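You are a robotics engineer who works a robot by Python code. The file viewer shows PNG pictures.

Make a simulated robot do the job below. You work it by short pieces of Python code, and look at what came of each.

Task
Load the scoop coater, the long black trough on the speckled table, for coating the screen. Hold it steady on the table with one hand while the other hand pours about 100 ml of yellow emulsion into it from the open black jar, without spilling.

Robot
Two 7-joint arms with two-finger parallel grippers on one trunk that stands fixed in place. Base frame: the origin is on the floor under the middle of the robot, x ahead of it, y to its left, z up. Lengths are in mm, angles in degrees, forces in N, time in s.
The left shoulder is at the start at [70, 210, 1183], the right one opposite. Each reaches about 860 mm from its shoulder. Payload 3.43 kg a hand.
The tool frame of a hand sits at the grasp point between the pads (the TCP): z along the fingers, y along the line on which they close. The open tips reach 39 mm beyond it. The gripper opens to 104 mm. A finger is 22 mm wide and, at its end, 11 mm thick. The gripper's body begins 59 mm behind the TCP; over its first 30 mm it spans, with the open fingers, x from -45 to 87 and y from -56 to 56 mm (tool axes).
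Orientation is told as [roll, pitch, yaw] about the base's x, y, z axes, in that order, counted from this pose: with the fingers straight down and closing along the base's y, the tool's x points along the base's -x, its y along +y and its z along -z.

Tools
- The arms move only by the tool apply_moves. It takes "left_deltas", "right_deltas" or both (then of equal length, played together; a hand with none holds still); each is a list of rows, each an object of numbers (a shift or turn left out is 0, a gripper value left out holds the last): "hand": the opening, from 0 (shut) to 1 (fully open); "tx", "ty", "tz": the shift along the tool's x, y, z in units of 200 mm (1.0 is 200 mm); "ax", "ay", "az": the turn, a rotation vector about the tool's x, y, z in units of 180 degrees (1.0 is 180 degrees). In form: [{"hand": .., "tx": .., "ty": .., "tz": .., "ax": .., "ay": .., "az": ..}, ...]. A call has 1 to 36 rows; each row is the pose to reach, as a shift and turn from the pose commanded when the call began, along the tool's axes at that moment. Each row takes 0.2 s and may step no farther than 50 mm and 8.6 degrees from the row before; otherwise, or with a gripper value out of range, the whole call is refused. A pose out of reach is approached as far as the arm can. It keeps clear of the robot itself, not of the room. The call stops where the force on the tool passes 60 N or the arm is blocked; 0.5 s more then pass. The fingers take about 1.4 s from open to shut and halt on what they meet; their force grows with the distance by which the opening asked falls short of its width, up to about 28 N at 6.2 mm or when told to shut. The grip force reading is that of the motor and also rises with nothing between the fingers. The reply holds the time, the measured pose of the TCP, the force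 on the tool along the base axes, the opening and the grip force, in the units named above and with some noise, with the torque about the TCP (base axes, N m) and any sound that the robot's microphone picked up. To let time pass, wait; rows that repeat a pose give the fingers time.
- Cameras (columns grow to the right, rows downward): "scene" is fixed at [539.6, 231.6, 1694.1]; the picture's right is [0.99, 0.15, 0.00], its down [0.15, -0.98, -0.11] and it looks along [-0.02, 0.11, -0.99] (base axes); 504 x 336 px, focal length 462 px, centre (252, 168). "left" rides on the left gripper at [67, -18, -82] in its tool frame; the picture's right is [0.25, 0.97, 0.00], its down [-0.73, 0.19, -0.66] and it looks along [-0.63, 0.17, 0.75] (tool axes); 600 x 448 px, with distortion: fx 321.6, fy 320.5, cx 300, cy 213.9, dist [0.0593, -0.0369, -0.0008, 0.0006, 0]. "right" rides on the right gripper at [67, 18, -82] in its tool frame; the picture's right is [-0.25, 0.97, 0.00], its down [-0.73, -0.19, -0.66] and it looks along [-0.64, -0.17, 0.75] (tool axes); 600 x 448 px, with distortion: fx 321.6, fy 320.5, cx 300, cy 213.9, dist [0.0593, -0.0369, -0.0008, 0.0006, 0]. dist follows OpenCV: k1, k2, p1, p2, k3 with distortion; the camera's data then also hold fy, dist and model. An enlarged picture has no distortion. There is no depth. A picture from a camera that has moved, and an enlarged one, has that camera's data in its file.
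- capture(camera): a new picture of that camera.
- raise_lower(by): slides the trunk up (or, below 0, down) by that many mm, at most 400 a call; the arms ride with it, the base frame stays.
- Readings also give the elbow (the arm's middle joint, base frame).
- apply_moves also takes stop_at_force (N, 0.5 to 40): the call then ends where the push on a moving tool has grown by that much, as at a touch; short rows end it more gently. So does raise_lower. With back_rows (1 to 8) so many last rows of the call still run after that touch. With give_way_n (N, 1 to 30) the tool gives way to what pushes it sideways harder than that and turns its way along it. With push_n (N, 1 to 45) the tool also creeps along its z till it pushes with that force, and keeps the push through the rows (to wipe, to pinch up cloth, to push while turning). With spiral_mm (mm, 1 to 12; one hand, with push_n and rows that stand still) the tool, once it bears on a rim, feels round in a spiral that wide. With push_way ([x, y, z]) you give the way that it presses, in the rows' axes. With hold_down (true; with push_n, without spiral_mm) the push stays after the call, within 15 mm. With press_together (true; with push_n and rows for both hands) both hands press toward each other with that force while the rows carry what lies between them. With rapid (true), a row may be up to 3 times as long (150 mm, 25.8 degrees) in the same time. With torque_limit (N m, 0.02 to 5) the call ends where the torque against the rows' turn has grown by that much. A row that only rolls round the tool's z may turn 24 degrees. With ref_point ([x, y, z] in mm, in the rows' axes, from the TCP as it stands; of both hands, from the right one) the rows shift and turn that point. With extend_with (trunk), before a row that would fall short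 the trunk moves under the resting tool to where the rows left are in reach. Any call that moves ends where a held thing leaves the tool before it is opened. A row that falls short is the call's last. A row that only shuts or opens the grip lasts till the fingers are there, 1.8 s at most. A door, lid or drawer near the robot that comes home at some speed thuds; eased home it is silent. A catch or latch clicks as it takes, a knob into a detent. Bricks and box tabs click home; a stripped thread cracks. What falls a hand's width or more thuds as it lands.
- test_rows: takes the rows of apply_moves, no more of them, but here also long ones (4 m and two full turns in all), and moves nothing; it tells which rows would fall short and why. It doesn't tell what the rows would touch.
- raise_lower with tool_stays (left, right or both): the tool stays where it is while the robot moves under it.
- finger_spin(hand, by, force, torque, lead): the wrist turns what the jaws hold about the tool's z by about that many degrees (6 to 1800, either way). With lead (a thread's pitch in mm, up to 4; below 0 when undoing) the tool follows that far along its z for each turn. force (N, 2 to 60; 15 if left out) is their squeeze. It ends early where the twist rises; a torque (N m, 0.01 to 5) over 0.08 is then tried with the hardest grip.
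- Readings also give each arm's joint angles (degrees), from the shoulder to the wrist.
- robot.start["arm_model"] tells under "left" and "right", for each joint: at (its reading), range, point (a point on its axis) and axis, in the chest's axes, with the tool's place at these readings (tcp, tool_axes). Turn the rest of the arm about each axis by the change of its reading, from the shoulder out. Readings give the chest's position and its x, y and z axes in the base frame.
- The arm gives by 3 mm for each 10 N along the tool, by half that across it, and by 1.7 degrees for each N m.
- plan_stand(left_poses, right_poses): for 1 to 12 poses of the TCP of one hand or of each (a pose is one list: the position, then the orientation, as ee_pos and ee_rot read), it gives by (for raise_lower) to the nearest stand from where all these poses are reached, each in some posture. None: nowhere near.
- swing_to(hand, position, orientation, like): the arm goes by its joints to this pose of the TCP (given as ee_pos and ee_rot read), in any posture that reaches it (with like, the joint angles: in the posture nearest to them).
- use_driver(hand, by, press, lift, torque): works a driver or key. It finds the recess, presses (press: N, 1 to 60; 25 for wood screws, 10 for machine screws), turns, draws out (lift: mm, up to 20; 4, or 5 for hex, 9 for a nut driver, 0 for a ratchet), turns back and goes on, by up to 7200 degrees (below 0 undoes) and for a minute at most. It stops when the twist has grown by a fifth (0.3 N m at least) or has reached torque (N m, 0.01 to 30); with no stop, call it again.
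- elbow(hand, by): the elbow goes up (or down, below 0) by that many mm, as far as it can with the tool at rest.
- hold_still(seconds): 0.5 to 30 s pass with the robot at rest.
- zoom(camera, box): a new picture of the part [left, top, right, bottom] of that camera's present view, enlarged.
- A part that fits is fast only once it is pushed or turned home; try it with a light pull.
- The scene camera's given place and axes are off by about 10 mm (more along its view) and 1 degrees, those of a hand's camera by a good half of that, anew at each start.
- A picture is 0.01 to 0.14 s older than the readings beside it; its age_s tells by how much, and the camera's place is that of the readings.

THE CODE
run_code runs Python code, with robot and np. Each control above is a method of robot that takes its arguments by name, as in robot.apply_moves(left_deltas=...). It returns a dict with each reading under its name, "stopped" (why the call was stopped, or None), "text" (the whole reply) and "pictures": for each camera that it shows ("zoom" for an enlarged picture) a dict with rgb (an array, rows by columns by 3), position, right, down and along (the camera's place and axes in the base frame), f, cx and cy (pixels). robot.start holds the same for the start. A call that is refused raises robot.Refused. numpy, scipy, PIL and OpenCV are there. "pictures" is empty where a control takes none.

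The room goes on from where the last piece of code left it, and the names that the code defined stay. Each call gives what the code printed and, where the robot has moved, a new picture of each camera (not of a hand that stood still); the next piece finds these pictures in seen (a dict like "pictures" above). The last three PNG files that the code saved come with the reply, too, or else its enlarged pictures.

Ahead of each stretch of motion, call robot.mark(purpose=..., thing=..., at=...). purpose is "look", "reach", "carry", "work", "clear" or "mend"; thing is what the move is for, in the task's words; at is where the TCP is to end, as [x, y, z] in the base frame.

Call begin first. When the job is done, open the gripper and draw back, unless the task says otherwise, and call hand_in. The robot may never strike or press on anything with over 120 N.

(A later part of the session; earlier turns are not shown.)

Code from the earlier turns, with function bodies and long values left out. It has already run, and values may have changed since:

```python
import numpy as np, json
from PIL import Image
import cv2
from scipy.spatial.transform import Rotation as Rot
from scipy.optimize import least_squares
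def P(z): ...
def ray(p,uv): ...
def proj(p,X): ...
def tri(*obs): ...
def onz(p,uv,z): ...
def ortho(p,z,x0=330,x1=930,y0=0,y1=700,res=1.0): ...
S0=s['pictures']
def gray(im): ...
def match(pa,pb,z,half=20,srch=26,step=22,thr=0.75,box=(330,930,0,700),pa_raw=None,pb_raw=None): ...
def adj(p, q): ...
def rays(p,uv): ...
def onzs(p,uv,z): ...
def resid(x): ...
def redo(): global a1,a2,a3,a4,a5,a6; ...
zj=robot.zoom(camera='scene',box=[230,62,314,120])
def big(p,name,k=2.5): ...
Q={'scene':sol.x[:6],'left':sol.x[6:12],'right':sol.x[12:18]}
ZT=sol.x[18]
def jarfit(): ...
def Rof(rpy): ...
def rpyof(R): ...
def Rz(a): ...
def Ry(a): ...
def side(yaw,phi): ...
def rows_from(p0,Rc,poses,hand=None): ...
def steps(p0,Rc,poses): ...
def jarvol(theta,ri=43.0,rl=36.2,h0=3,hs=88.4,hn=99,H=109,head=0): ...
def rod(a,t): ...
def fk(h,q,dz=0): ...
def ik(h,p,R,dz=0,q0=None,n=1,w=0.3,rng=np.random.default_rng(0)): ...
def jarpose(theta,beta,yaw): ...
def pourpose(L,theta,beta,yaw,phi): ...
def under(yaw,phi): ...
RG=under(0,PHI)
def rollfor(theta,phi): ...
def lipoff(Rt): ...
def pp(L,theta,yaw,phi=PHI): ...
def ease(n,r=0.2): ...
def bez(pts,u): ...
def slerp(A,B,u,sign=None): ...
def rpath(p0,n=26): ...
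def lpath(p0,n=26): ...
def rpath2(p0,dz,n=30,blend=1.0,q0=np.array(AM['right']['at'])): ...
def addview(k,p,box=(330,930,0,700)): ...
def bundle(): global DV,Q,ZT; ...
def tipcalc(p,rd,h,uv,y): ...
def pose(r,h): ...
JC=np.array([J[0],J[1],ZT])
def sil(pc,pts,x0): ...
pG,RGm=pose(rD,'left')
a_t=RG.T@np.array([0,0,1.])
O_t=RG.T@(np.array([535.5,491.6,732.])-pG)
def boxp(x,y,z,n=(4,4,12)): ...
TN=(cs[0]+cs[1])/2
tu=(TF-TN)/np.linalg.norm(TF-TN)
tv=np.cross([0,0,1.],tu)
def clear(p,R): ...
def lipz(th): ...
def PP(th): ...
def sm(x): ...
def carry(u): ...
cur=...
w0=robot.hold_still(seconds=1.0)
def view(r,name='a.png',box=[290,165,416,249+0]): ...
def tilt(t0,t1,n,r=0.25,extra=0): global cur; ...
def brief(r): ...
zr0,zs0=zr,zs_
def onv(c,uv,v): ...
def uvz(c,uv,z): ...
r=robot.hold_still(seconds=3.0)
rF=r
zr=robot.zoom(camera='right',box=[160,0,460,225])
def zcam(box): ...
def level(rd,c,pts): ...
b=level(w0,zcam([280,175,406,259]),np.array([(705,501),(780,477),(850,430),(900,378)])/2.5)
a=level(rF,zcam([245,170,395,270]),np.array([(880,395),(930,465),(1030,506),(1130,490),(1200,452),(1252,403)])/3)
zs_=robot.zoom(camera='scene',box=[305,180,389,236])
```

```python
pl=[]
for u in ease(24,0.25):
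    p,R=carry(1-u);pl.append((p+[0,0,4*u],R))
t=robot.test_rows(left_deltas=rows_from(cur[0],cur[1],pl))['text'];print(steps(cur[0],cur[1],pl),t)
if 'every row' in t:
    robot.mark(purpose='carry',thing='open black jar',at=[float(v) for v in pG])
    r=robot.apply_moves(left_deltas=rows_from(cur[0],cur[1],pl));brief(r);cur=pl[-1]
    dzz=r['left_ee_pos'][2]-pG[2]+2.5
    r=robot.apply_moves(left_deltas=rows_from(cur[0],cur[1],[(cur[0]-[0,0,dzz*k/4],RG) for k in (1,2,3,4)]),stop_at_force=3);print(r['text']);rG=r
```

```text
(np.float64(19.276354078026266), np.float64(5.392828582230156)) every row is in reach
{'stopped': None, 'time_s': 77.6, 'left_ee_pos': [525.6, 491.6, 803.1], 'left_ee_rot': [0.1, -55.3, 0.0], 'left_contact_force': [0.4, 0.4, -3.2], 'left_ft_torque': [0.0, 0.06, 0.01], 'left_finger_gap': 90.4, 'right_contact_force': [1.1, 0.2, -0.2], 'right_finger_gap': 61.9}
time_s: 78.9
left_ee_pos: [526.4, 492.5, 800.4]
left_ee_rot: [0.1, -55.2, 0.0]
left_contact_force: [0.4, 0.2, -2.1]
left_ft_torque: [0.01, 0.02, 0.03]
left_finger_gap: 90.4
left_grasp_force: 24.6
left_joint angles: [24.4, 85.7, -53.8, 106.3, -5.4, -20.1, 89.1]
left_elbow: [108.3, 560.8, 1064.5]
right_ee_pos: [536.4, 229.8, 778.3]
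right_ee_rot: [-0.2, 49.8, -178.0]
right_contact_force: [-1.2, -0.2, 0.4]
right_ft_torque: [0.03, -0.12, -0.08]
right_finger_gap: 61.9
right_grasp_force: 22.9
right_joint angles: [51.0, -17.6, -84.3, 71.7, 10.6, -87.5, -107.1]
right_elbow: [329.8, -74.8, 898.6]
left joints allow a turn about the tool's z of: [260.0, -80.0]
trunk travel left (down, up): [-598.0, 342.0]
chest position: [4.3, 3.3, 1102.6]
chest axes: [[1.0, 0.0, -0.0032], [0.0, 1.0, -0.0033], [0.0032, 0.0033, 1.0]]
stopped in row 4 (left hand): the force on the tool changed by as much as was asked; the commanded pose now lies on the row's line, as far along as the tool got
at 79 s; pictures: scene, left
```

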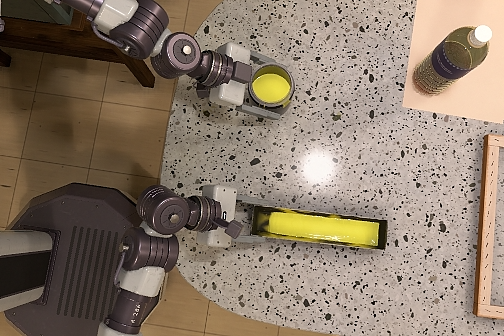

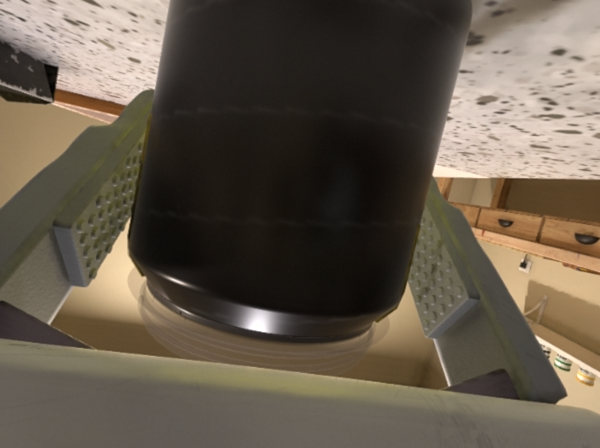

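```python
zj2=robot.zoom(camera='scene',box=[230,62,314,120]);big(P(zj2),'a.png',3)
zr=robot.zoom(camera='right',box=[160,0,460,225]);zs_=robot.zoom(camera='scene',box=[245,170,395,270])
big(P(zr),'b.png',2.5);big(P(zs_),'c.png',3)
```

```text
at 79 s; pictures: a.png, b.png, c.png
```

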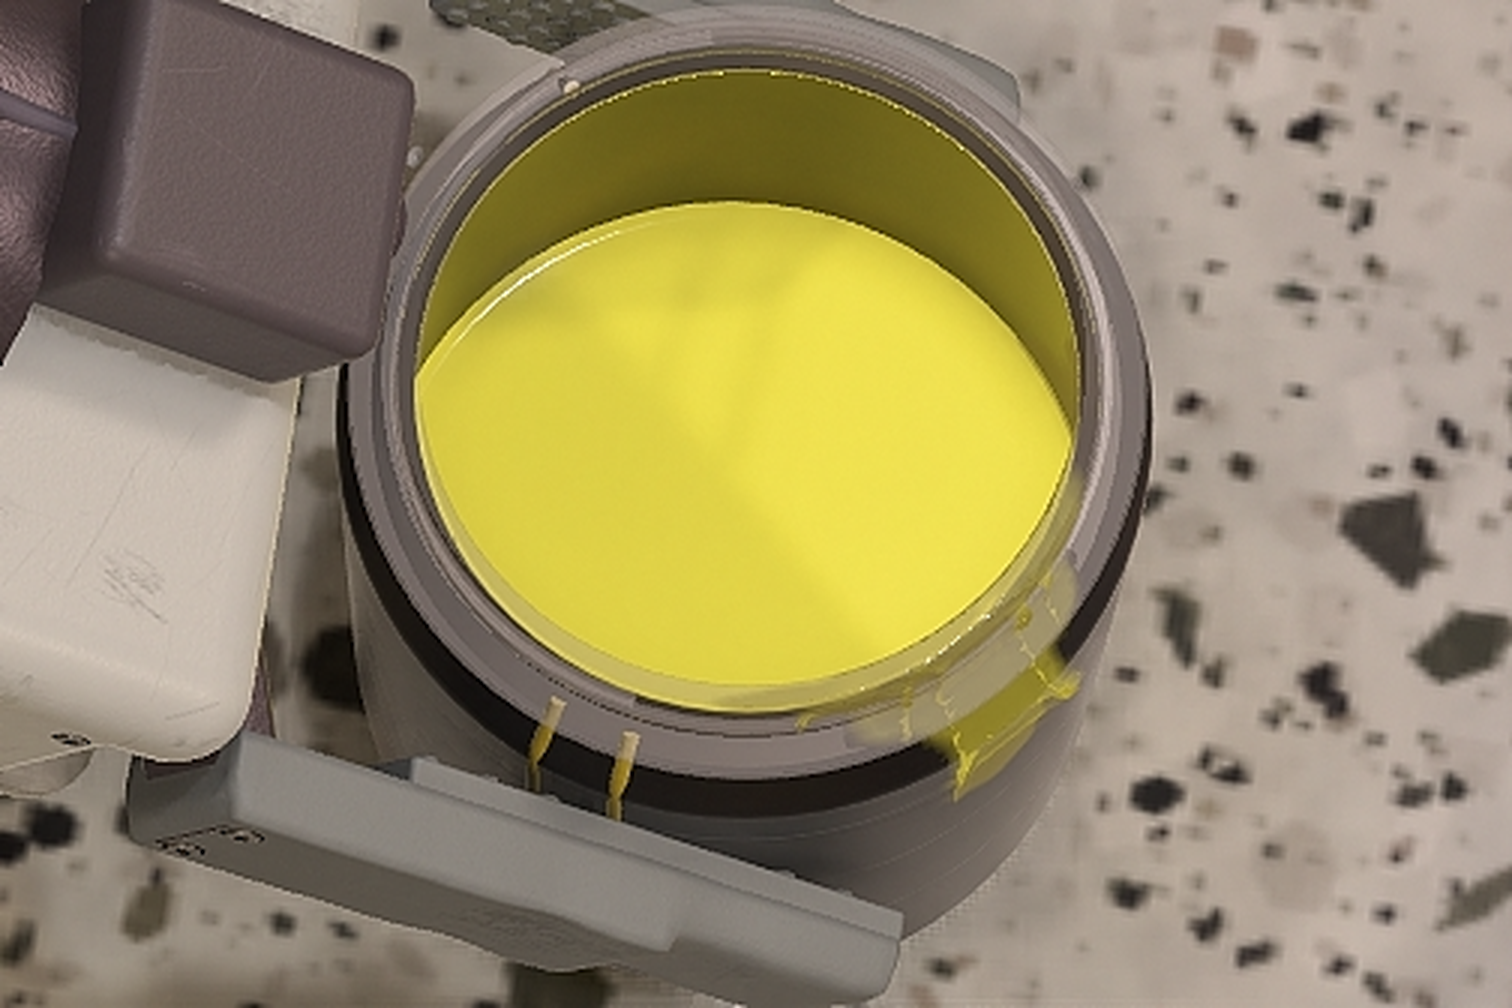

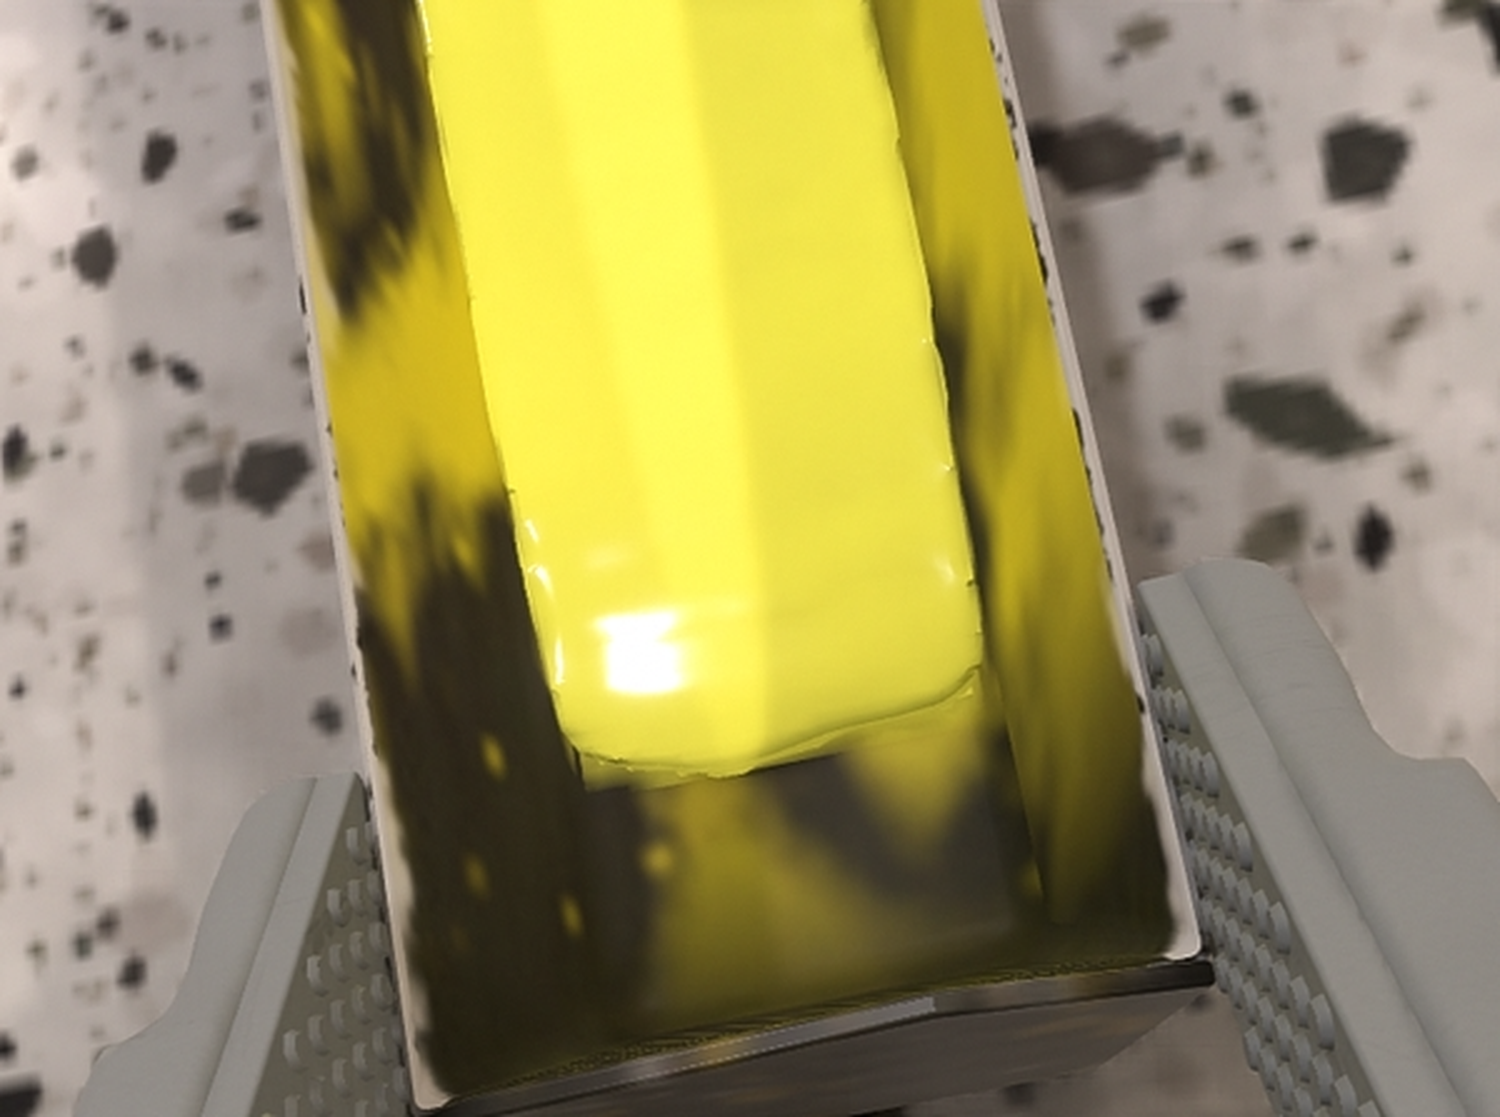

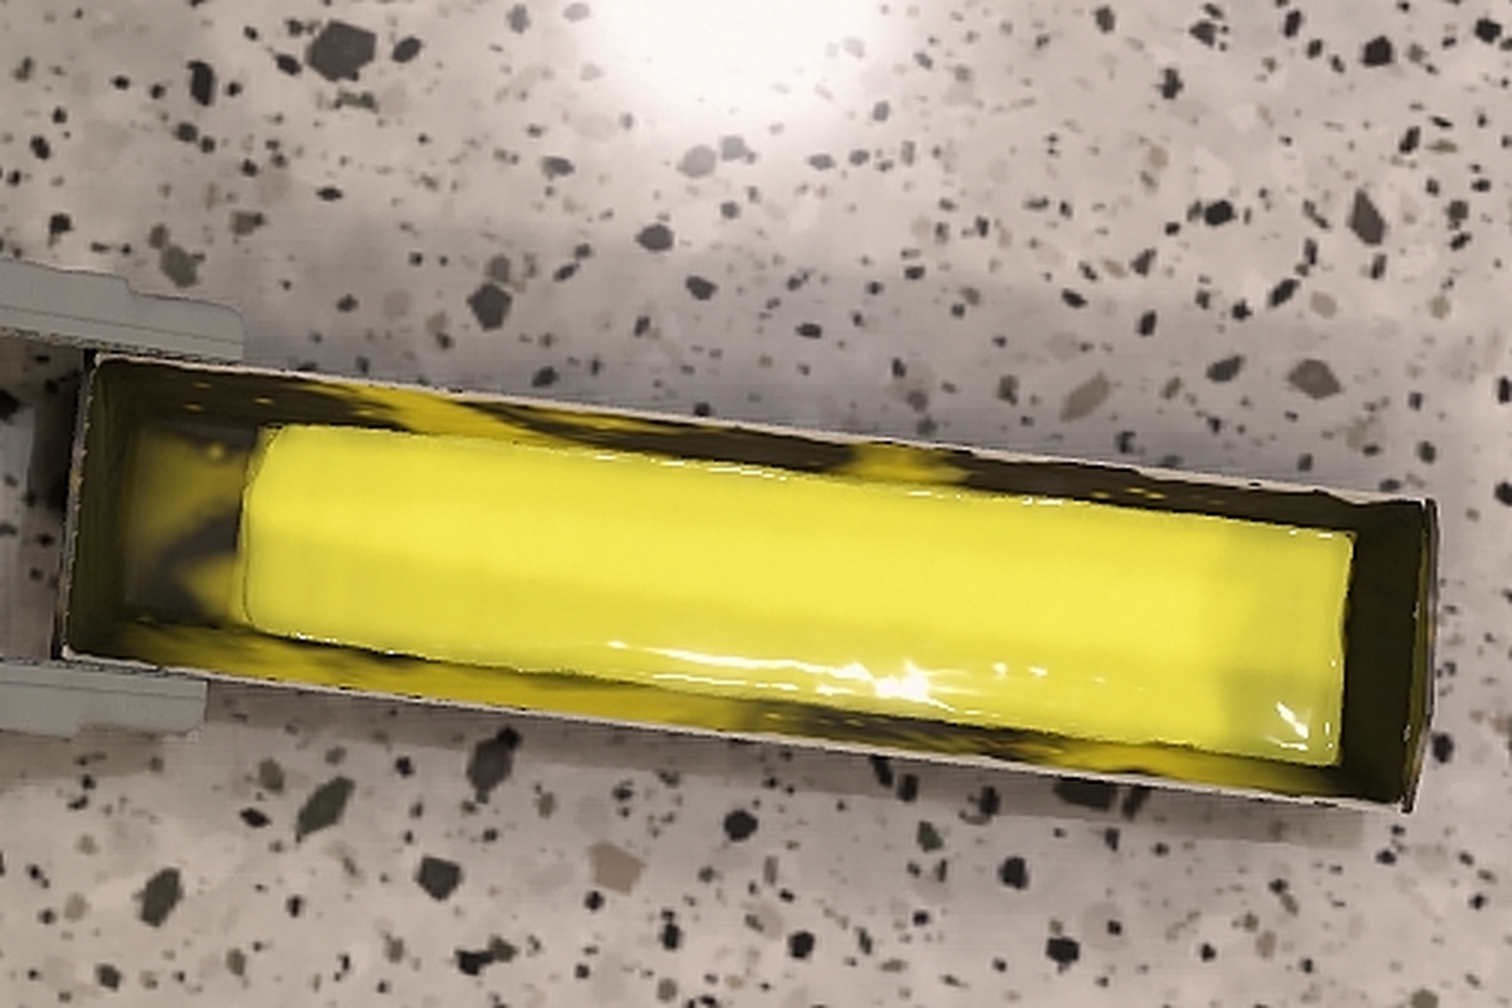

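```python
from scipy.ndimage import map_coordinates,gaussian_filter1d
def edges(c,cen,z,r0,r1,angs,sign,ch):
    im=c['rgb'].astype(float);g=im@np.array(ch);out=[]
    for a_ in np.radians(angs):
        rr=np.linspace(r0,r1,120);X=np.stack([cen[0]+rr*np.cos(a_),cen[1]+rr*np.sin(a_),z+0*rr],1);uv=proj(c,X)
        v=map_coordinates(g,[uv[:,1]-.5,uv[:,0]-.5],order=1);k=np.argmax(sign*gaussian_filter1d(v,3,order=1));out.append(uv[k])
    return np.array(out)
res={}
for nm,z_,zl_ in (('before',zj,781.4),('after',zj2,766)):
    c=adj(P(z_),Q['scene'])
    e=edges(c,JC,831.9,33,39.5,np.r_[np.arange(200,262,4),np.arange(335,350,4)],-1,[.5,.5,-1])
    e2_=edges(c,JC,829,32,37.5,np.arange(30,160,5),-1,[.5,.5,-1])
    X=onzs(c,e,831.9);X2=onzs(c,e2_,831.9);res[nm]=(np.linalg.norm(X[:,:2]-JC[:2],axis=1),np.linalg.norm(X2[:,:2]-JC[:2],axis=1),edges(c,JC,zl_,39,46,np.arange(55,140,5),-1,[.5,.5,0]),c)
an=np.radians(np.r_[np.arange(200,262,4),np.arange(335,350,4),np.arange(30,160,5)])
dr=np.r_[res['after'][0]-res['before'][0],res['after'][1]-res['before'][1]]
sh=least_squares(lambda x:x[0]*np.cos(an)+x[1]*np.sin(an)-dr,[0,0],loss='soft_l1',f_scale=0.1);print('shift',sh.x,np.std(sh.fun))
zz_={}
for nm in res:
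    cen=JC[:2]+(sh.x if nm=='after' else 0);c=res[nm][3];o=[]
    for uv in res[nm][2]:
        p0,d=ray(c,uv);w=p0[:2]-cen;t=np.roots([d[:2]@d[:2],2*w@d[:2],w@w-43.2**2]).real.max();o.append(p0[2]+t*d[2])
    zz_[nm]=np.array(o);print(nm,zz_[nm])
dz_=zz_['before']-zz_['after'];print(dz_,dz_.mean()*np.pi*43.2**2/1000)
cR=adj(P(zr),Q['right']);cS=adj(P(zs_),Q['scene'])
for uv in ((264,0),(405,1080),(999,0),(1200,950)): print('rim',np.array(uvz(cR,np.array(uv)/2.5,767.5)))
for uv in ((418,0),(472,300),(512,500),(548,680),(872,0),(931,300),(963,500),(980,620),(582,790),(1040,890)): print(uv,np.array([uvz(cR,np.array(uv)/2.5,z) for z in (736,746)]).ravel())
for uv in ((300,425),(280,635),(450,435),(430,658),(600,452),(580,676),(800,476),(780,704),(1000,496),(980,727),(1200,516),(1180,748),(1350,533),(1335,765),(245,520)): print('S',np.array(uvz(cS,np.array(uv)/3,745)))
```

```text
shift [-0.85 -0.45] 0.37964182886476544
before [780.9  780.92 781.13 780.78 781.15 781.34 780.83 780.84 780.85 781.55 781.38 781.4  781.6  781.81 781.44 781.46 781.26]
after [766.87 766.9  766.71 766.34 766.7  765.97 766.13 765.92 765.71 766.19 765.78 766.08 765.46 765.57 765.48 765.17 765.05]
[14.02 14.03 14.42 14.44 14.46 15.37 14.7  14.92 15.14 15.36 15.6  15.32 16.14 16.24 15.96 16.29 16.21] 89.19694680098691
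rim [99.9 30.5]
rim [ 3.1 30.7]
rim [ 78.9 -29.8]
rim [  1.1 -29.2]
(418, 0) [126.   24.8 116.2  22.3]
(472, 300) [89.4 23.9 82.  21.4]
(512, 500) [66.3 22.9 60.5 20.5]
(548, 680) [46.4 22.1 41.9 19.7]
(872, 0) [109.7 -22.2 101.  -21.5]
(931, 300) [ 75.6 -21.9  69.2 -21.3]
(963, 500) [ 54.4 -21.   49.4 -20.5]
(980, 620) [ 42.1 -20.4  37.9 -19.9]
(582, 790) [34.4 20.4 30.7 18.1]
(1040, 890) [ 15.2 -20.8  12.8 -20.3]
S [44.6 21.7]
S [ 45.2 -20.5]
S [74.9 23.2]
S [ 75.6 -21.6]
S [105.3  23.3]
S [105.9 -21.7]
S [145.9  23.1]
S [146.3 -22.6]
S [186.3  23.7]
S [186.5 -22.6]
S [226.7  24.4]
S [226.6 -22.1]
S [256.9  24.4]
S [257.7 -21.9]
S [35.6  1.5]
at 79 s; pictures: none, as the robot has not moved
```

```python
cap=robot.capture(camera='right')['pictures']['right']
zA=robot.zoom(camera='scene',box=[240,195,324,251]);zB=robot.zoom(camera='scene',box=[310,203,394,259])
ps=adj(S0['scene'],Q['scene'])
m=match(ps,adj(cap,Q['right']),ZT,half=14,srch=10,step=8,box=(420,720,50,440))
A=onzs(ps,m[:,0],ZT);B=onzs(adj(cap,Q['right']),m[:,1],ZT)
_,inl=cv2.findHomography(A[:,:2],B[:,:2],cv2.RANSAC,0.7);k=inl[:,0]>0;print(k.sum(),len(k))
so=least_squares(lambda x:np.r_[((onzs(adj(cap,Q['right']+x),m[k,1],ZT)-A[k])[:,:2]/0.3).ravel(),x/np.array([2,2,2,.2,.2,.2])],np.zeros(6));print(so.x,so.fun.std()*0.3);qR=Q['right']+so.x
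cR=adj(P(zr),qR);cS=adj(P(zs_),Q['scene'])
def uvw(X): return np.array([(X-TN)@tu,(X-TN)@tv,X[2]])
for a_,b_ in (((202,386),(476,873)),((195,406),(571,915)),((263,400),(492,755)),((215,452),(657,858)),((363,409),(462,550))):
    X,e=tri((cS,np.array(a_)/3),(cR,np.array(b_)/2.5));print(uvw(X),e)
X,e=tri((adj(P(zs0),Q['scene']),np.array((217,379))/3),(adj(P(zr0),qR),np.array((612,674))/2));print('floor dot',uvw(X),e)
big(P(zA),'a.png',3);big(P(zB),'b.png',3)
```

```text
317 335
[-0.65 -1.47 -1.84  0.03  0.01  0.06] 0.17537453148171675
[ 23.85  26.88 756.  ] [0.0, 0.0]
[ 23.24  23.3  738.9 ] [0.1, 0.1]
[ 36.52  25.67 750.  ] [0.1, 0.1]
[ 28.36  14.63 734.8 ] [0.0, 0.0]
[ 56.84  25.82 750.1 ] [0.4, 0.4]
floor dot [ 57.94   4.17 734.3 ] [0.0, 0.0]
at 79 s; pictures: a.png, b.png
```

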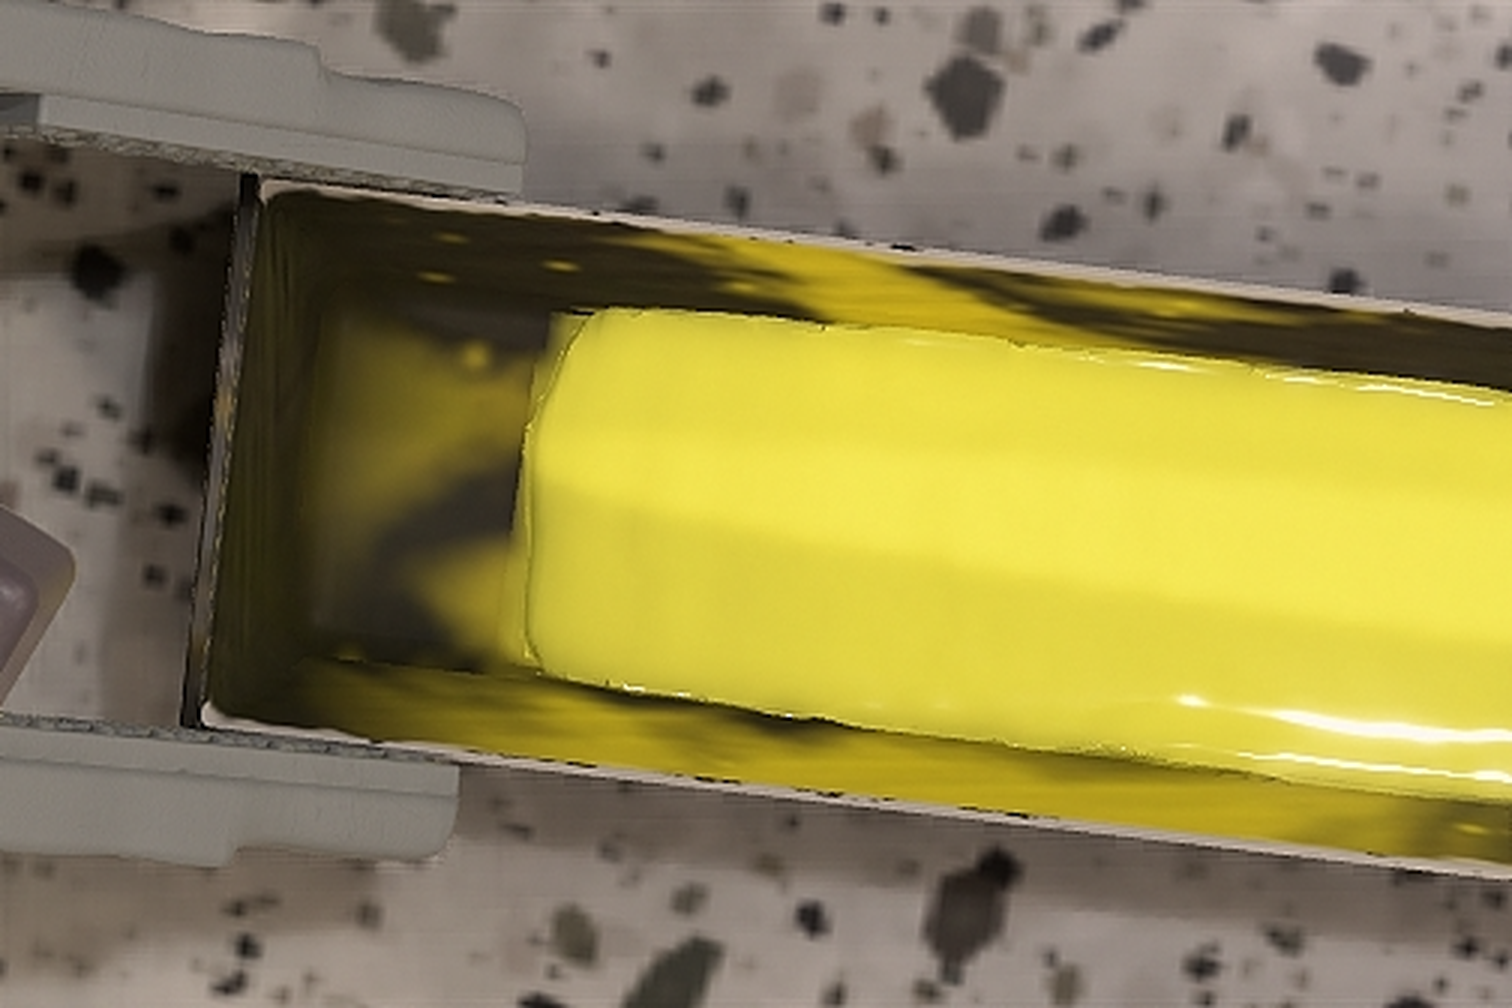

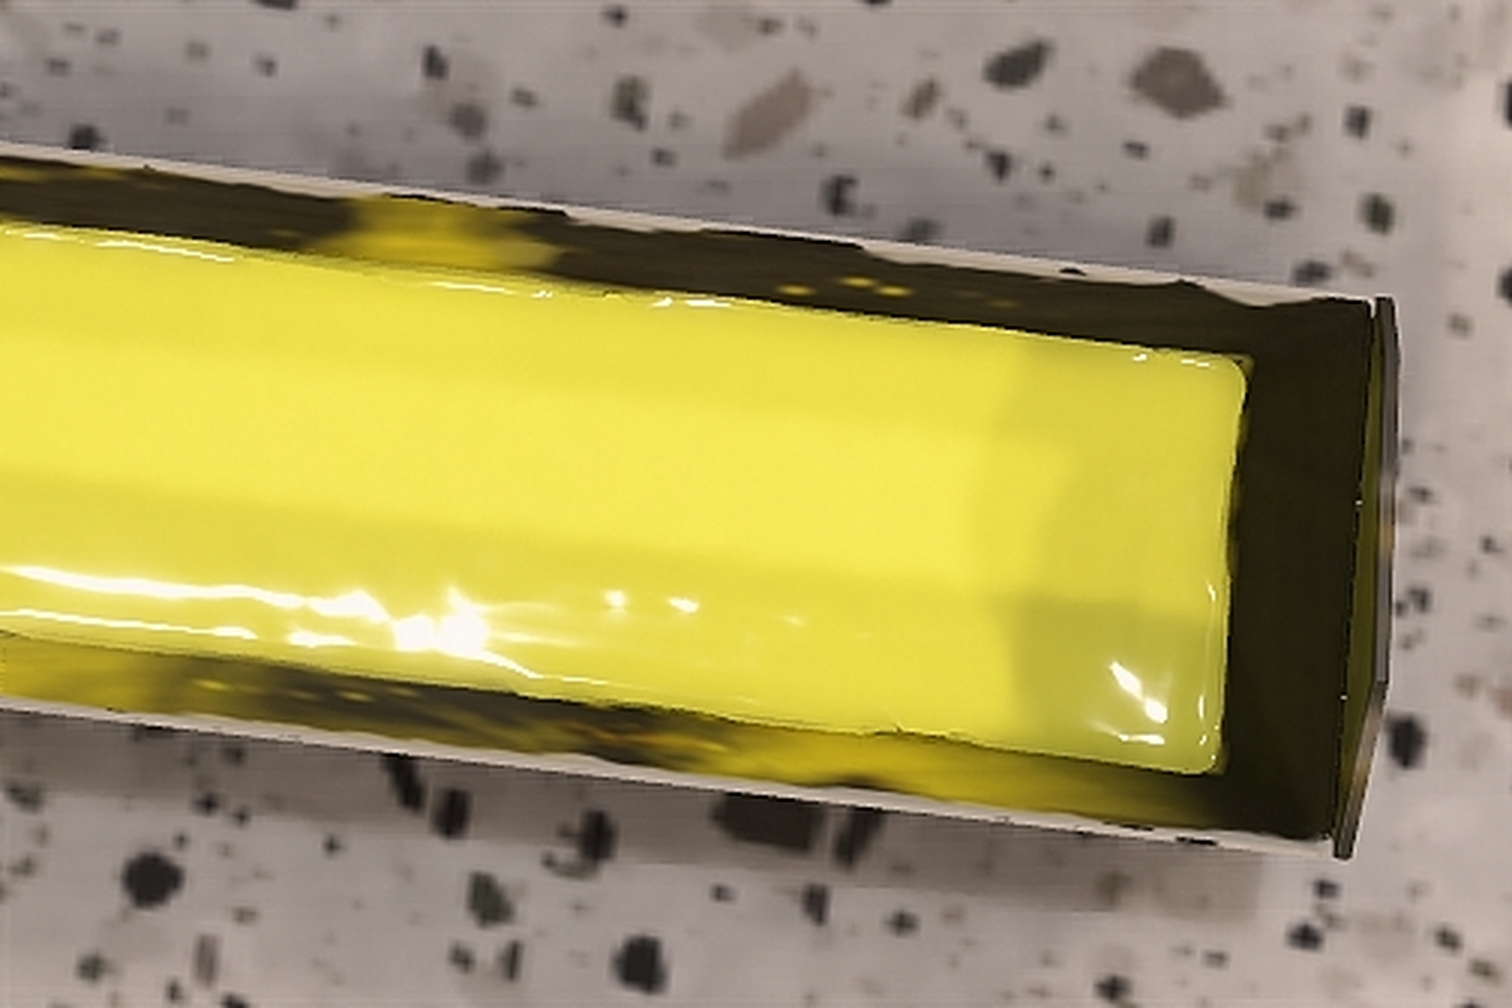

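```python
cA=adj(P(zA),Q['scene']);cB=adj(P(zB),Q['scene'])
for a_,b_ in (((825,328),(510,490)),((1020,343),(472,300)),((640,309),(555,692)),((552,313),(583,790)),((527,662),(972,693))):
    X,e=tri((cA,np.array(a_)/3),(cR,np.array(b_)/2.5));print(uvw(X),e)
def strip(c,z,u0=20,u1=270,k=6):
    U,V=np.meshgrid(np.arange(u0,u1,1/k),np.arange(33,-33,-1/k));X=TN+U.ravel()[:,None]*tu+V.ravel()[:,None]*tv;X[:,2]=z
    uv=proj(c,X).reshape(U.shape+(2,)).astype(np.float32);return cv2.remap(c['rgb'],uv[...,0]-.5,uv[...,1]-.5,cv2.INTER_CUBIC)
Image.fromarray(np.vstack([strip(cA,743,20,130,10),strip(cR,743,20,130,10)])).save('a.png')
for uv in ((700,311),(900,331),(1100,351),(1300,369),(1500,392),(600,687),(800,718),(1000,745),(1200,768),(1400,795)): print('A',uvw(onz(cA,np.array(uv)/3,744)))
for uv in ((200,240),(600,285),(1000,331),(1252,355),(200,652),(600,704),(1000,746),(1222,773)): print('B',uvw(onz(cB,np.array(uv)/3,745)))
for uv in ((418,0),(445,150),(472,300),(512,500),(548,680),(872,0),(931,300),(963,500),(980,620)): print(uv,np.array([uvz(cR,np.array(uv)/2.5,z) for z in (736,746)]).ravel())
```

```text
[ 67.53  22.37 740.2 ] [0.0, 0.0]
[ 89.77  23.35 739.5 ] [0.1, 0.1]
[ 46.61  21.95 737.2 ] [0.2, 0.2]
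[ 36.56  20.67 735.8 ] [0.1, 0.1]
[ 38.29 -18.81 733.3 ] [0.3, 0.3]
A [ 53.   22.5 744. ]
A [ 75.74  22.85 744.  ]
A [ 98.47  23.2  744.  ]
A [121.15  23.77 744.  ]
A [143.86  23.78 744.  ]
A [ 46.35 -20.75 744.  ]
A [ 69.1 -21.6 744. ]
A [ 91.78 -22.01 744.  ]
A [114.39 -21.98 744.  ]
A [137.03 -22.38 744.  ]
B [139.14  24.13 745.  ]
B [184.46  24.27 745.  ]
B [229.71  24.29 745.  ]
B [258.13  24.86 745.  ]
B [143.59 -21.71 745.  ]
B [188.71 -22.3  745.  ]
B [233.64 -21.79 745.  ]
B [258.58 -21.92 745.  ]
(418, 0) [129.5  25.2 119.6  22.7]
(445, 150) [110.5  24.8 101.9  22.3]
(472, 300) [92.3 24.4 84.9 21.9]
(512, 500) [68.8 23.4 63.  21. ]
(548, 680) [48.7 22.5 44.2 20.2]
(872, 0) [112.8 -22.4 104.1 -21.8]
(931, 300) [ 78.2 -22.1  71.8 -21.5]
(963, 500) [ 56.7 -21.2  51.7 -20.7]
(980, 620) [ 44.3 -20.5  40.1 -20. ]
at 79 s; pictures: a.png
```

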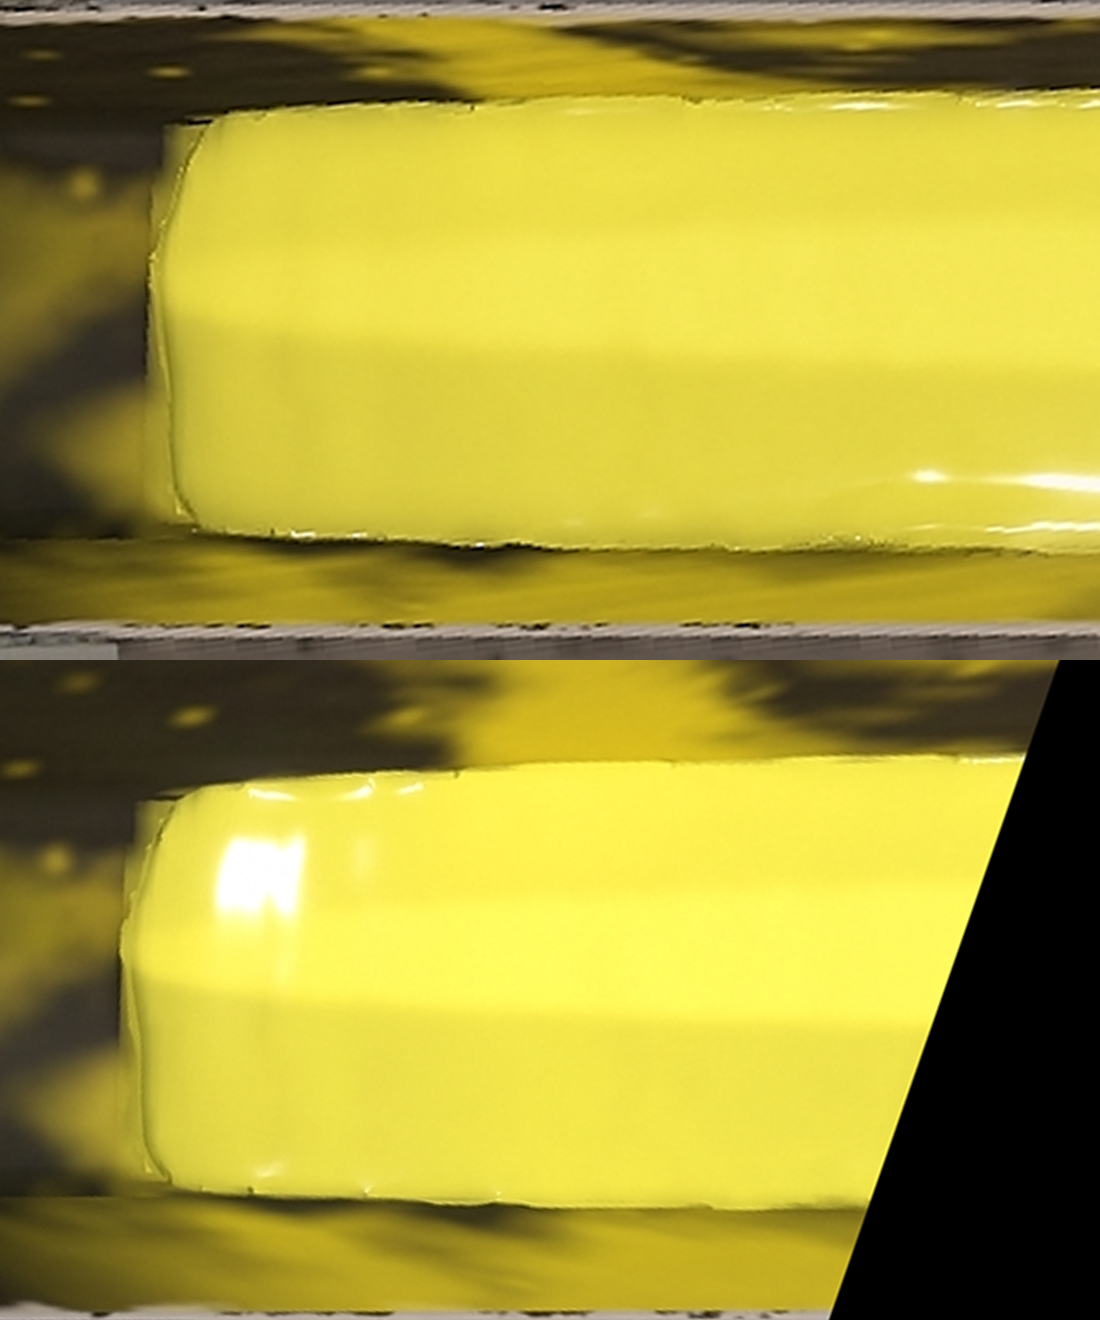

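```python
r=robot.hold_still(seconds=2.0);brief(r)
zj3=robot.zoom(camera='scene',box=[230,62,314,120]);big(P(zj3),'a.png',3)
def g_(z): return cv2.GaussianBlur(cv2.cvtColor(P(z)['rgb'],cv2.COLOR_RGB2GRAY).astype(np.float32),(0,0),0.8)
def reg(za,zb,mask,x0):
    A=g_(za);B=g_(zb);yy,xx=np.nonzero(mask);a=A[yy,xx]
    so=least_squares(lambda x:x[2]*map_coordinates(B,[yy+x[1],xx+x[0]],order=3)+x[3]-a,[x0[0],x0[1],1,0],loss='soft_l1',f_scale=4,diff_step=1e-3)
    return so.x,np.std(so.fun)
c=adj(P(zj),Q['scene'])
yy,xx=np.mgrid[:336,:504]
def ring(z,r0,r1,a0,a1):
    X=onzs(c,np.stack([xx.ravel()+.5,yy.ravel()+.5],1),z)[:,:2]-JC[:2];rr=np.linalg.norm(X,axis=1);aa=(np.degrees(np.arctan2(X[:,1],X[:,0]))-a0)%360
    return ((rr>r0)&(rr<r1)&(aa<a1-a0)).reshape(336,504)
for z_ in (zj2,zj3):
    xm,e=reg(zj,z_,ring(831.9,33.5,39,50,150)|ring(831.9,33,39,205,275),(-2.6,1.3));print('mouth',xm,e)
    print('bottom',reg(zj,z_,ring(739,43.5,46.3,305,335),(-2.6,1.3)))
    shv=(onzs(c,np.array([[252+xm[0],125+xm[1]]]),831.9)-onzs(c,np.array([[252.,125]]),831.9))[0,:2];print(shv)
    out=[]
    for zq_,cen,zl_ in ((zj,JC[:2],781.4),(z_,JC[:2]+shv,766)):
        cc=adj(P(zq_),Q['scene']);o=[]
        for uv in edges(cc,cen,zl_,41.5,45,np.arange(45,150,5),-1,[.5,.5,0]):
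            p0,d=ray(cc,uv);w=p0[:2]-cen;t=np.roots([d[:2]@d[:2],2*w@d[:2],w@w-43.2**2]).real.max();o.append(p0[2]+t*d[2])
        out.append(np.array(o))
    d_=out[0]-out[1];print(d_,d_.mean(),d_.mean()*np.pi*43.2**2/1000)
```

```text
{'stopped': None, 'time_s': 80.9, 'left_ee_pos': [526.6, 492.6, 800.4], 'left_ee_rot': [0.1, -55.3, 0.0], 'left_contact_force': [-0.6, 0.0, -2.3], 'left_mean force': [-0.04, 0.03, -2.53], 'left_ft_torque': [-0.01, 0.02, 0.02], 'left_finger_gap': 90.4, 'right_contact_force': [0.9, -1.4, -0.1], 'right_mean force': [0.05, -0.46, 0.03], 'right_finger_gap': 61.9}
mouth [-2.72  1.36  1.09 -3.72] 5.112310863224244
bottom (array([0.57, 1.16, 0.93, 8.82]), np.float64(5.394246692759801))
[-0.82 -0.59]
[13.16 13.42 13.53 13.82 13.78 13.84 14.69 14.7  13.84 14.02 13.93 15.05 14.96 15.13 15.4  15.98 15.6  15.62 15.97 16.26 17.  ] 14.746311960215198 86.45712378767276
mouth [-2.06  1.14  1.09 -3.38] 4.840438392878588
bottom (array([2.83, 0.11, 0.93, 8.45]), np.float64(4.422044936820129))
[-0.62 -0.48]
[13.04 13.08 13.42 13.72 13.88 13.84 13.96 14.87 14.1  14.02 14.1  15.13 15.13 15.5  15.59 16.27 15.71 15.83 16.32 16.75 17.41] 14.841786839211501 87.01688974503664
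at 81 s; pictures: scene, a.png
```

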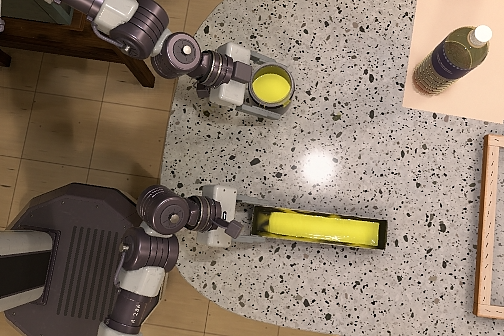

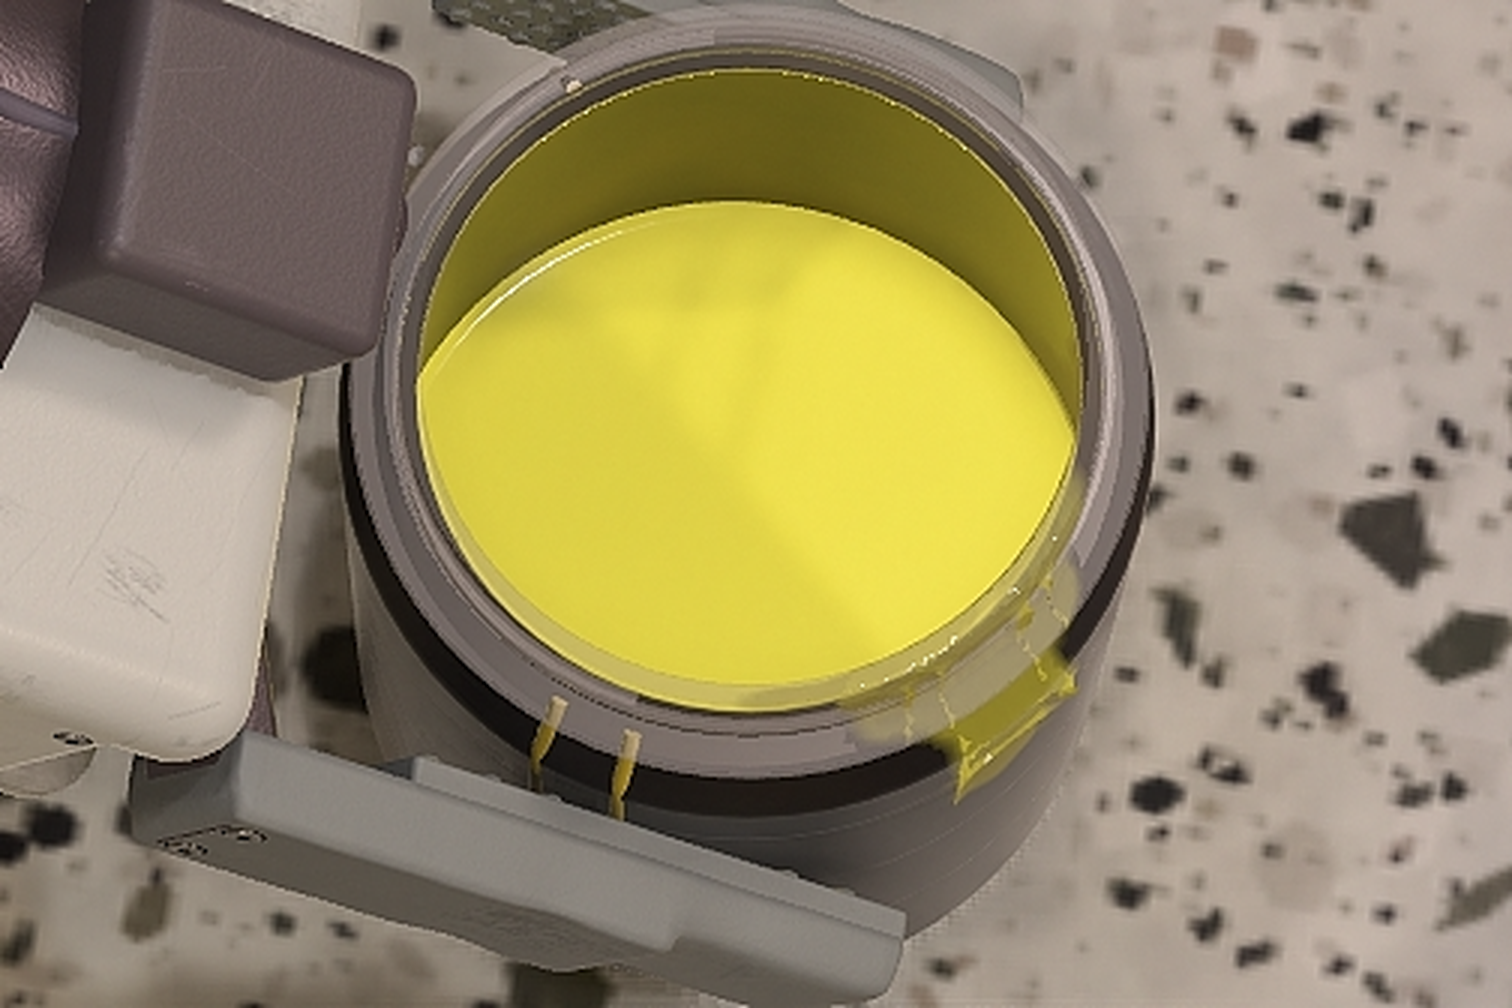

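```python
ths=np.arange(44,82,0.5);vr=np.array([jarvol(t,43.2,36.4,2.5,89,100,110) for t in ths])
for rp_ in ([40.2,2.0,-109.3],[39.4,8.2,-116.3],[39.1,9.0,-118.1]): print(np.degrees(np.arccos((Rof(rp_)@a_t)[2])))
tl=np.degrees(np.arccos((Rof([39.1,9.0,-118.1])@a_t)[2]))
def simf(x,T,TH,V0=274.,p0=0):
    t=np.arange(T[0],T[-1],0.05);vv=np.interp(np.interp(t,T,TH),ths,vr);p=p0;o=[]
    for v in vv:
        p+=0.05*x[0]*(max(0,V0-p-v-x[1])/40)**x[2];o.append(p)
    return t,np.array(o)
T=[24.7,27.4,30.7,32.2,40.4,42.3,60.4,61,66.7,69.1,73];TH=[45,60.8,60.8,65.85,65.85,71.2,71.2,tl,tl,45,45]
tw=np.array([24.7,36.3,43.6,49.6,55.6,62.6,65.7,71,72]);fw=np.array([3.45,3.3,2.94,2.71,2.56,2.48,2.3,2.45,2.53]);sw=0.11/np.sqrt([1,1,2,3,3,3,1,3,2])
for n in (1.5,2.5,3.5):
    def f(x):
        t,o=simf([x[0],x[1],n],T,TH);return np.r_[(x[2]-x[3]*0.00981*np.interp(tw,t,o)-fw)/sw,(o[-1]-86)/3,(x[3]-1.1)/0.07,(np.interp(37,t,o)-19)/4]
    so=least_squares(f,[3,5,3.45,1.1]);x=[so.x[0],so.x[1],n];t,o=simf(x,T,TH);print(n,so.x,2*so.cost,np.interp([32,37,45,51,57,64,66,72],t,o))
    for th in (74,75):
        print('  ',th,[round(simf(x,[0,3,3+h,5.4+h],[45,th,th,45],p0=o[-1])[1][-1]-o[-1],1) for h in (3,5,7,9,12)])
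for th in (74,75): print(clear(*PP(th)))
```

```text
65.84286472383754
71.22481973625436
71.85046195833331
1.5 [ 4.6  28.43  3.42  1.13] 4.187707990422777 [ 1.55 17.46 50.43 69.59 78.11 84.79 86.44 86.97]
   74 [np.float64(7.8), np.float64(11.2), np.float64(13.9), np.float64(16.0), np.float64(18.5)]
   75 [np.float64(11.2), np.float64(15.7), np.float64(19.2), np.float64(22.0), np.float64(25.1)]
2.5 [ 1.96 12.13  3.42  1.13] 4.328708044296758 [ 1.61 16.99 51.49 69.47 77.83 84.76 86.52 87.12]
   74 [np.float64(7.4), np.float64(10.7), np.float64(13.3), np.float64(15.6), np.float64(18.3)]
   75 [np.float64(10.8), np.float64(15.1), np.float64(18.5), np.float64(21.3), np.float64(24.6)]
code41:8: RuntimeWarning: overflow encountered in scalar power
  p+=0.05*x[0]*(max(0,V0-p-v-x[1])/40)**x[2];o.append(p)
3.5 [ 0.53 -5.39  3.42  1.13] 4.407257373730519 [ 1.82 16.79 51.79 69.28 77.64 84.74 86.55 87.19]
   74 [np.float64(7.3), np.float64(10.5), np.float64(13.1), np.float64(15.4), np.float64(18.2)]
   75 [np.float64(10.6), np.float64(14.8), np.float64(18.2), np.float64(21.0), np.float64(24.3)]
[ 10.89  39.94  21.78  42.1   77.05 111.6 ]
[ 10.41  41.75  22.62  43.27  77.71 112.06]
at 81 s; pictures: none, as the robot has not moved
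```

```python
pnow=pG+[0,0,-0.3]
dense=[carry(u) for u in np.linspace(0,1,200)]+[PP(t) for t in np.linspace(45,74.3,80)[1:]]
cost=np.r_[0,np.cumsum([np.hypot(np.linalg.norm(a[0]-b[0])/18,np.degrees(Rot.from_matrix(a[1].T@b[1]).magnitude())/4.5) for a,b in zip(dense,dense[1:])])]
def at_(e):
    i=np.interp(e*cost[-1],cost,np.arange(len(dense)));k=min(int(i),len(dense)-2);f=i-k
    return dense[k][0]*(1-f)+dense[k+1][0]*f,slerp(dense[k][1],dense[k+1][1],f)
pl=[at_(e) for e in ease(36,0.2)]
t=robot.test_rows(left_deltas=rows_from(pnow,RG,pl))['text'];print(steps(pnow,RG,pl),t,min(clear(*q)[[0,2,4]].min() for q in pl))
if 'every row' in t:
    robot.mark(purpose='work',thing='pour yellow emulsion into the scoop coater',at=[float(v) for v in pl[-1][0]])
    r=robot.apply_moves(left_deltas=rows_from(pnow,RG,pl));cur=pl[-1];brief(r)
    p,R=pose(r,'left');thm=np.degrees(np.arccos((R@a_t)[2]));print(thm,uvw(p+lipoff(R)))
    hold=float(np.interp(thm,[73.5,74,74.5,75],[9,7.2,5.4,4.2]))
    r=robot.hold_still(seconds=hold);brief(r)
    r=tilt(74.3,45,12,0.3);brief(r)
    r=robot.hold_still(seconds=3.0);brief(r);rH=r
    zr=robot.zoom(camera='right',box=[160,0,460,225]);zs_=robot.zoom(camera='scene',box=[245,170,395,270])
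    big(P(zr),'b.png',2.5);big(P(zs_),'a.png',3)
```

```text
(np.float64(16.31244661131631), np.float64(5.084855487914917)) every row is in reach 10.575982099938248
{'stopped': None, 'time_s': 88.4, 'left_ee_pos': [734.0, 276.0, 843.4], 'left_ee_rot': [38.8, 11.6, -121.2], 'left_contact_force': [0.4, -0.1, -2.8], 'left_ft_torque': [0.03, 0.1, -0.01], 'left_finger_gap': 90.4, 'right_contact_force': [1.4, -0.6, 0.4], 'right_finger_gap': 61.9}
74.14722446544602 [161.74   7.   811.67]
{'stopped': None, 'time_s': 95.3, 'left_ee_pos': [734.1, 276.5, 843.3], 'left_ee_rot': [38.9, 11.5, -121.0], 'left_contact_force': [-0.4, -0.8, -2.5], 'left_mean force': [0.03, 0.01, -2.43], 'left_ft_torque': [0.0, 0.07, 0.0], 'left_finger_gap': 90.4, 'right_contact_force': [-0.9, -0.5, -0.3], 'right_mean force': [0.0, -0.5, 0.24], 'right_finger_gap': 61.9}
{'stopped': None, 'time_s': 98.3, 'left_ee_pos': [709.1, 298.9, 844.2], 'left_ee_rot': [36.0, -19.0, -82.3], 'left_contact_force': [-0.2, 0.5, -2.5], 'left_ft_torque': [0.01, 0.03, 0.0], 'left_finger_gap': 90.4, 'right_contact_force': [2.3, -0.3, -0.5], 'right_finger_gap': 61.9}
{'stopped': None, 'time_s': 101.5, 'left_ee_pos': [709.0, 299.0, 844.1], 'left_ee_rot': [36.0, -19.0, -82.4], 'left_contact_force': [0.3, -1.3, -2.1], 'left_mean force': [-0.08, 0.09, -2.28], 'left_ft_torque': [-0.02, 0.0, 0.01], 'left_finger_gap': 90.1, 'right_contact_force': [0.2, 0.4, 0.5], 'right_mean force': [0.2, -0.49, 0.32], 'right_finger_gap': 61.9}
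at 101 s; pictures: scene, left, b.png, a.png
```

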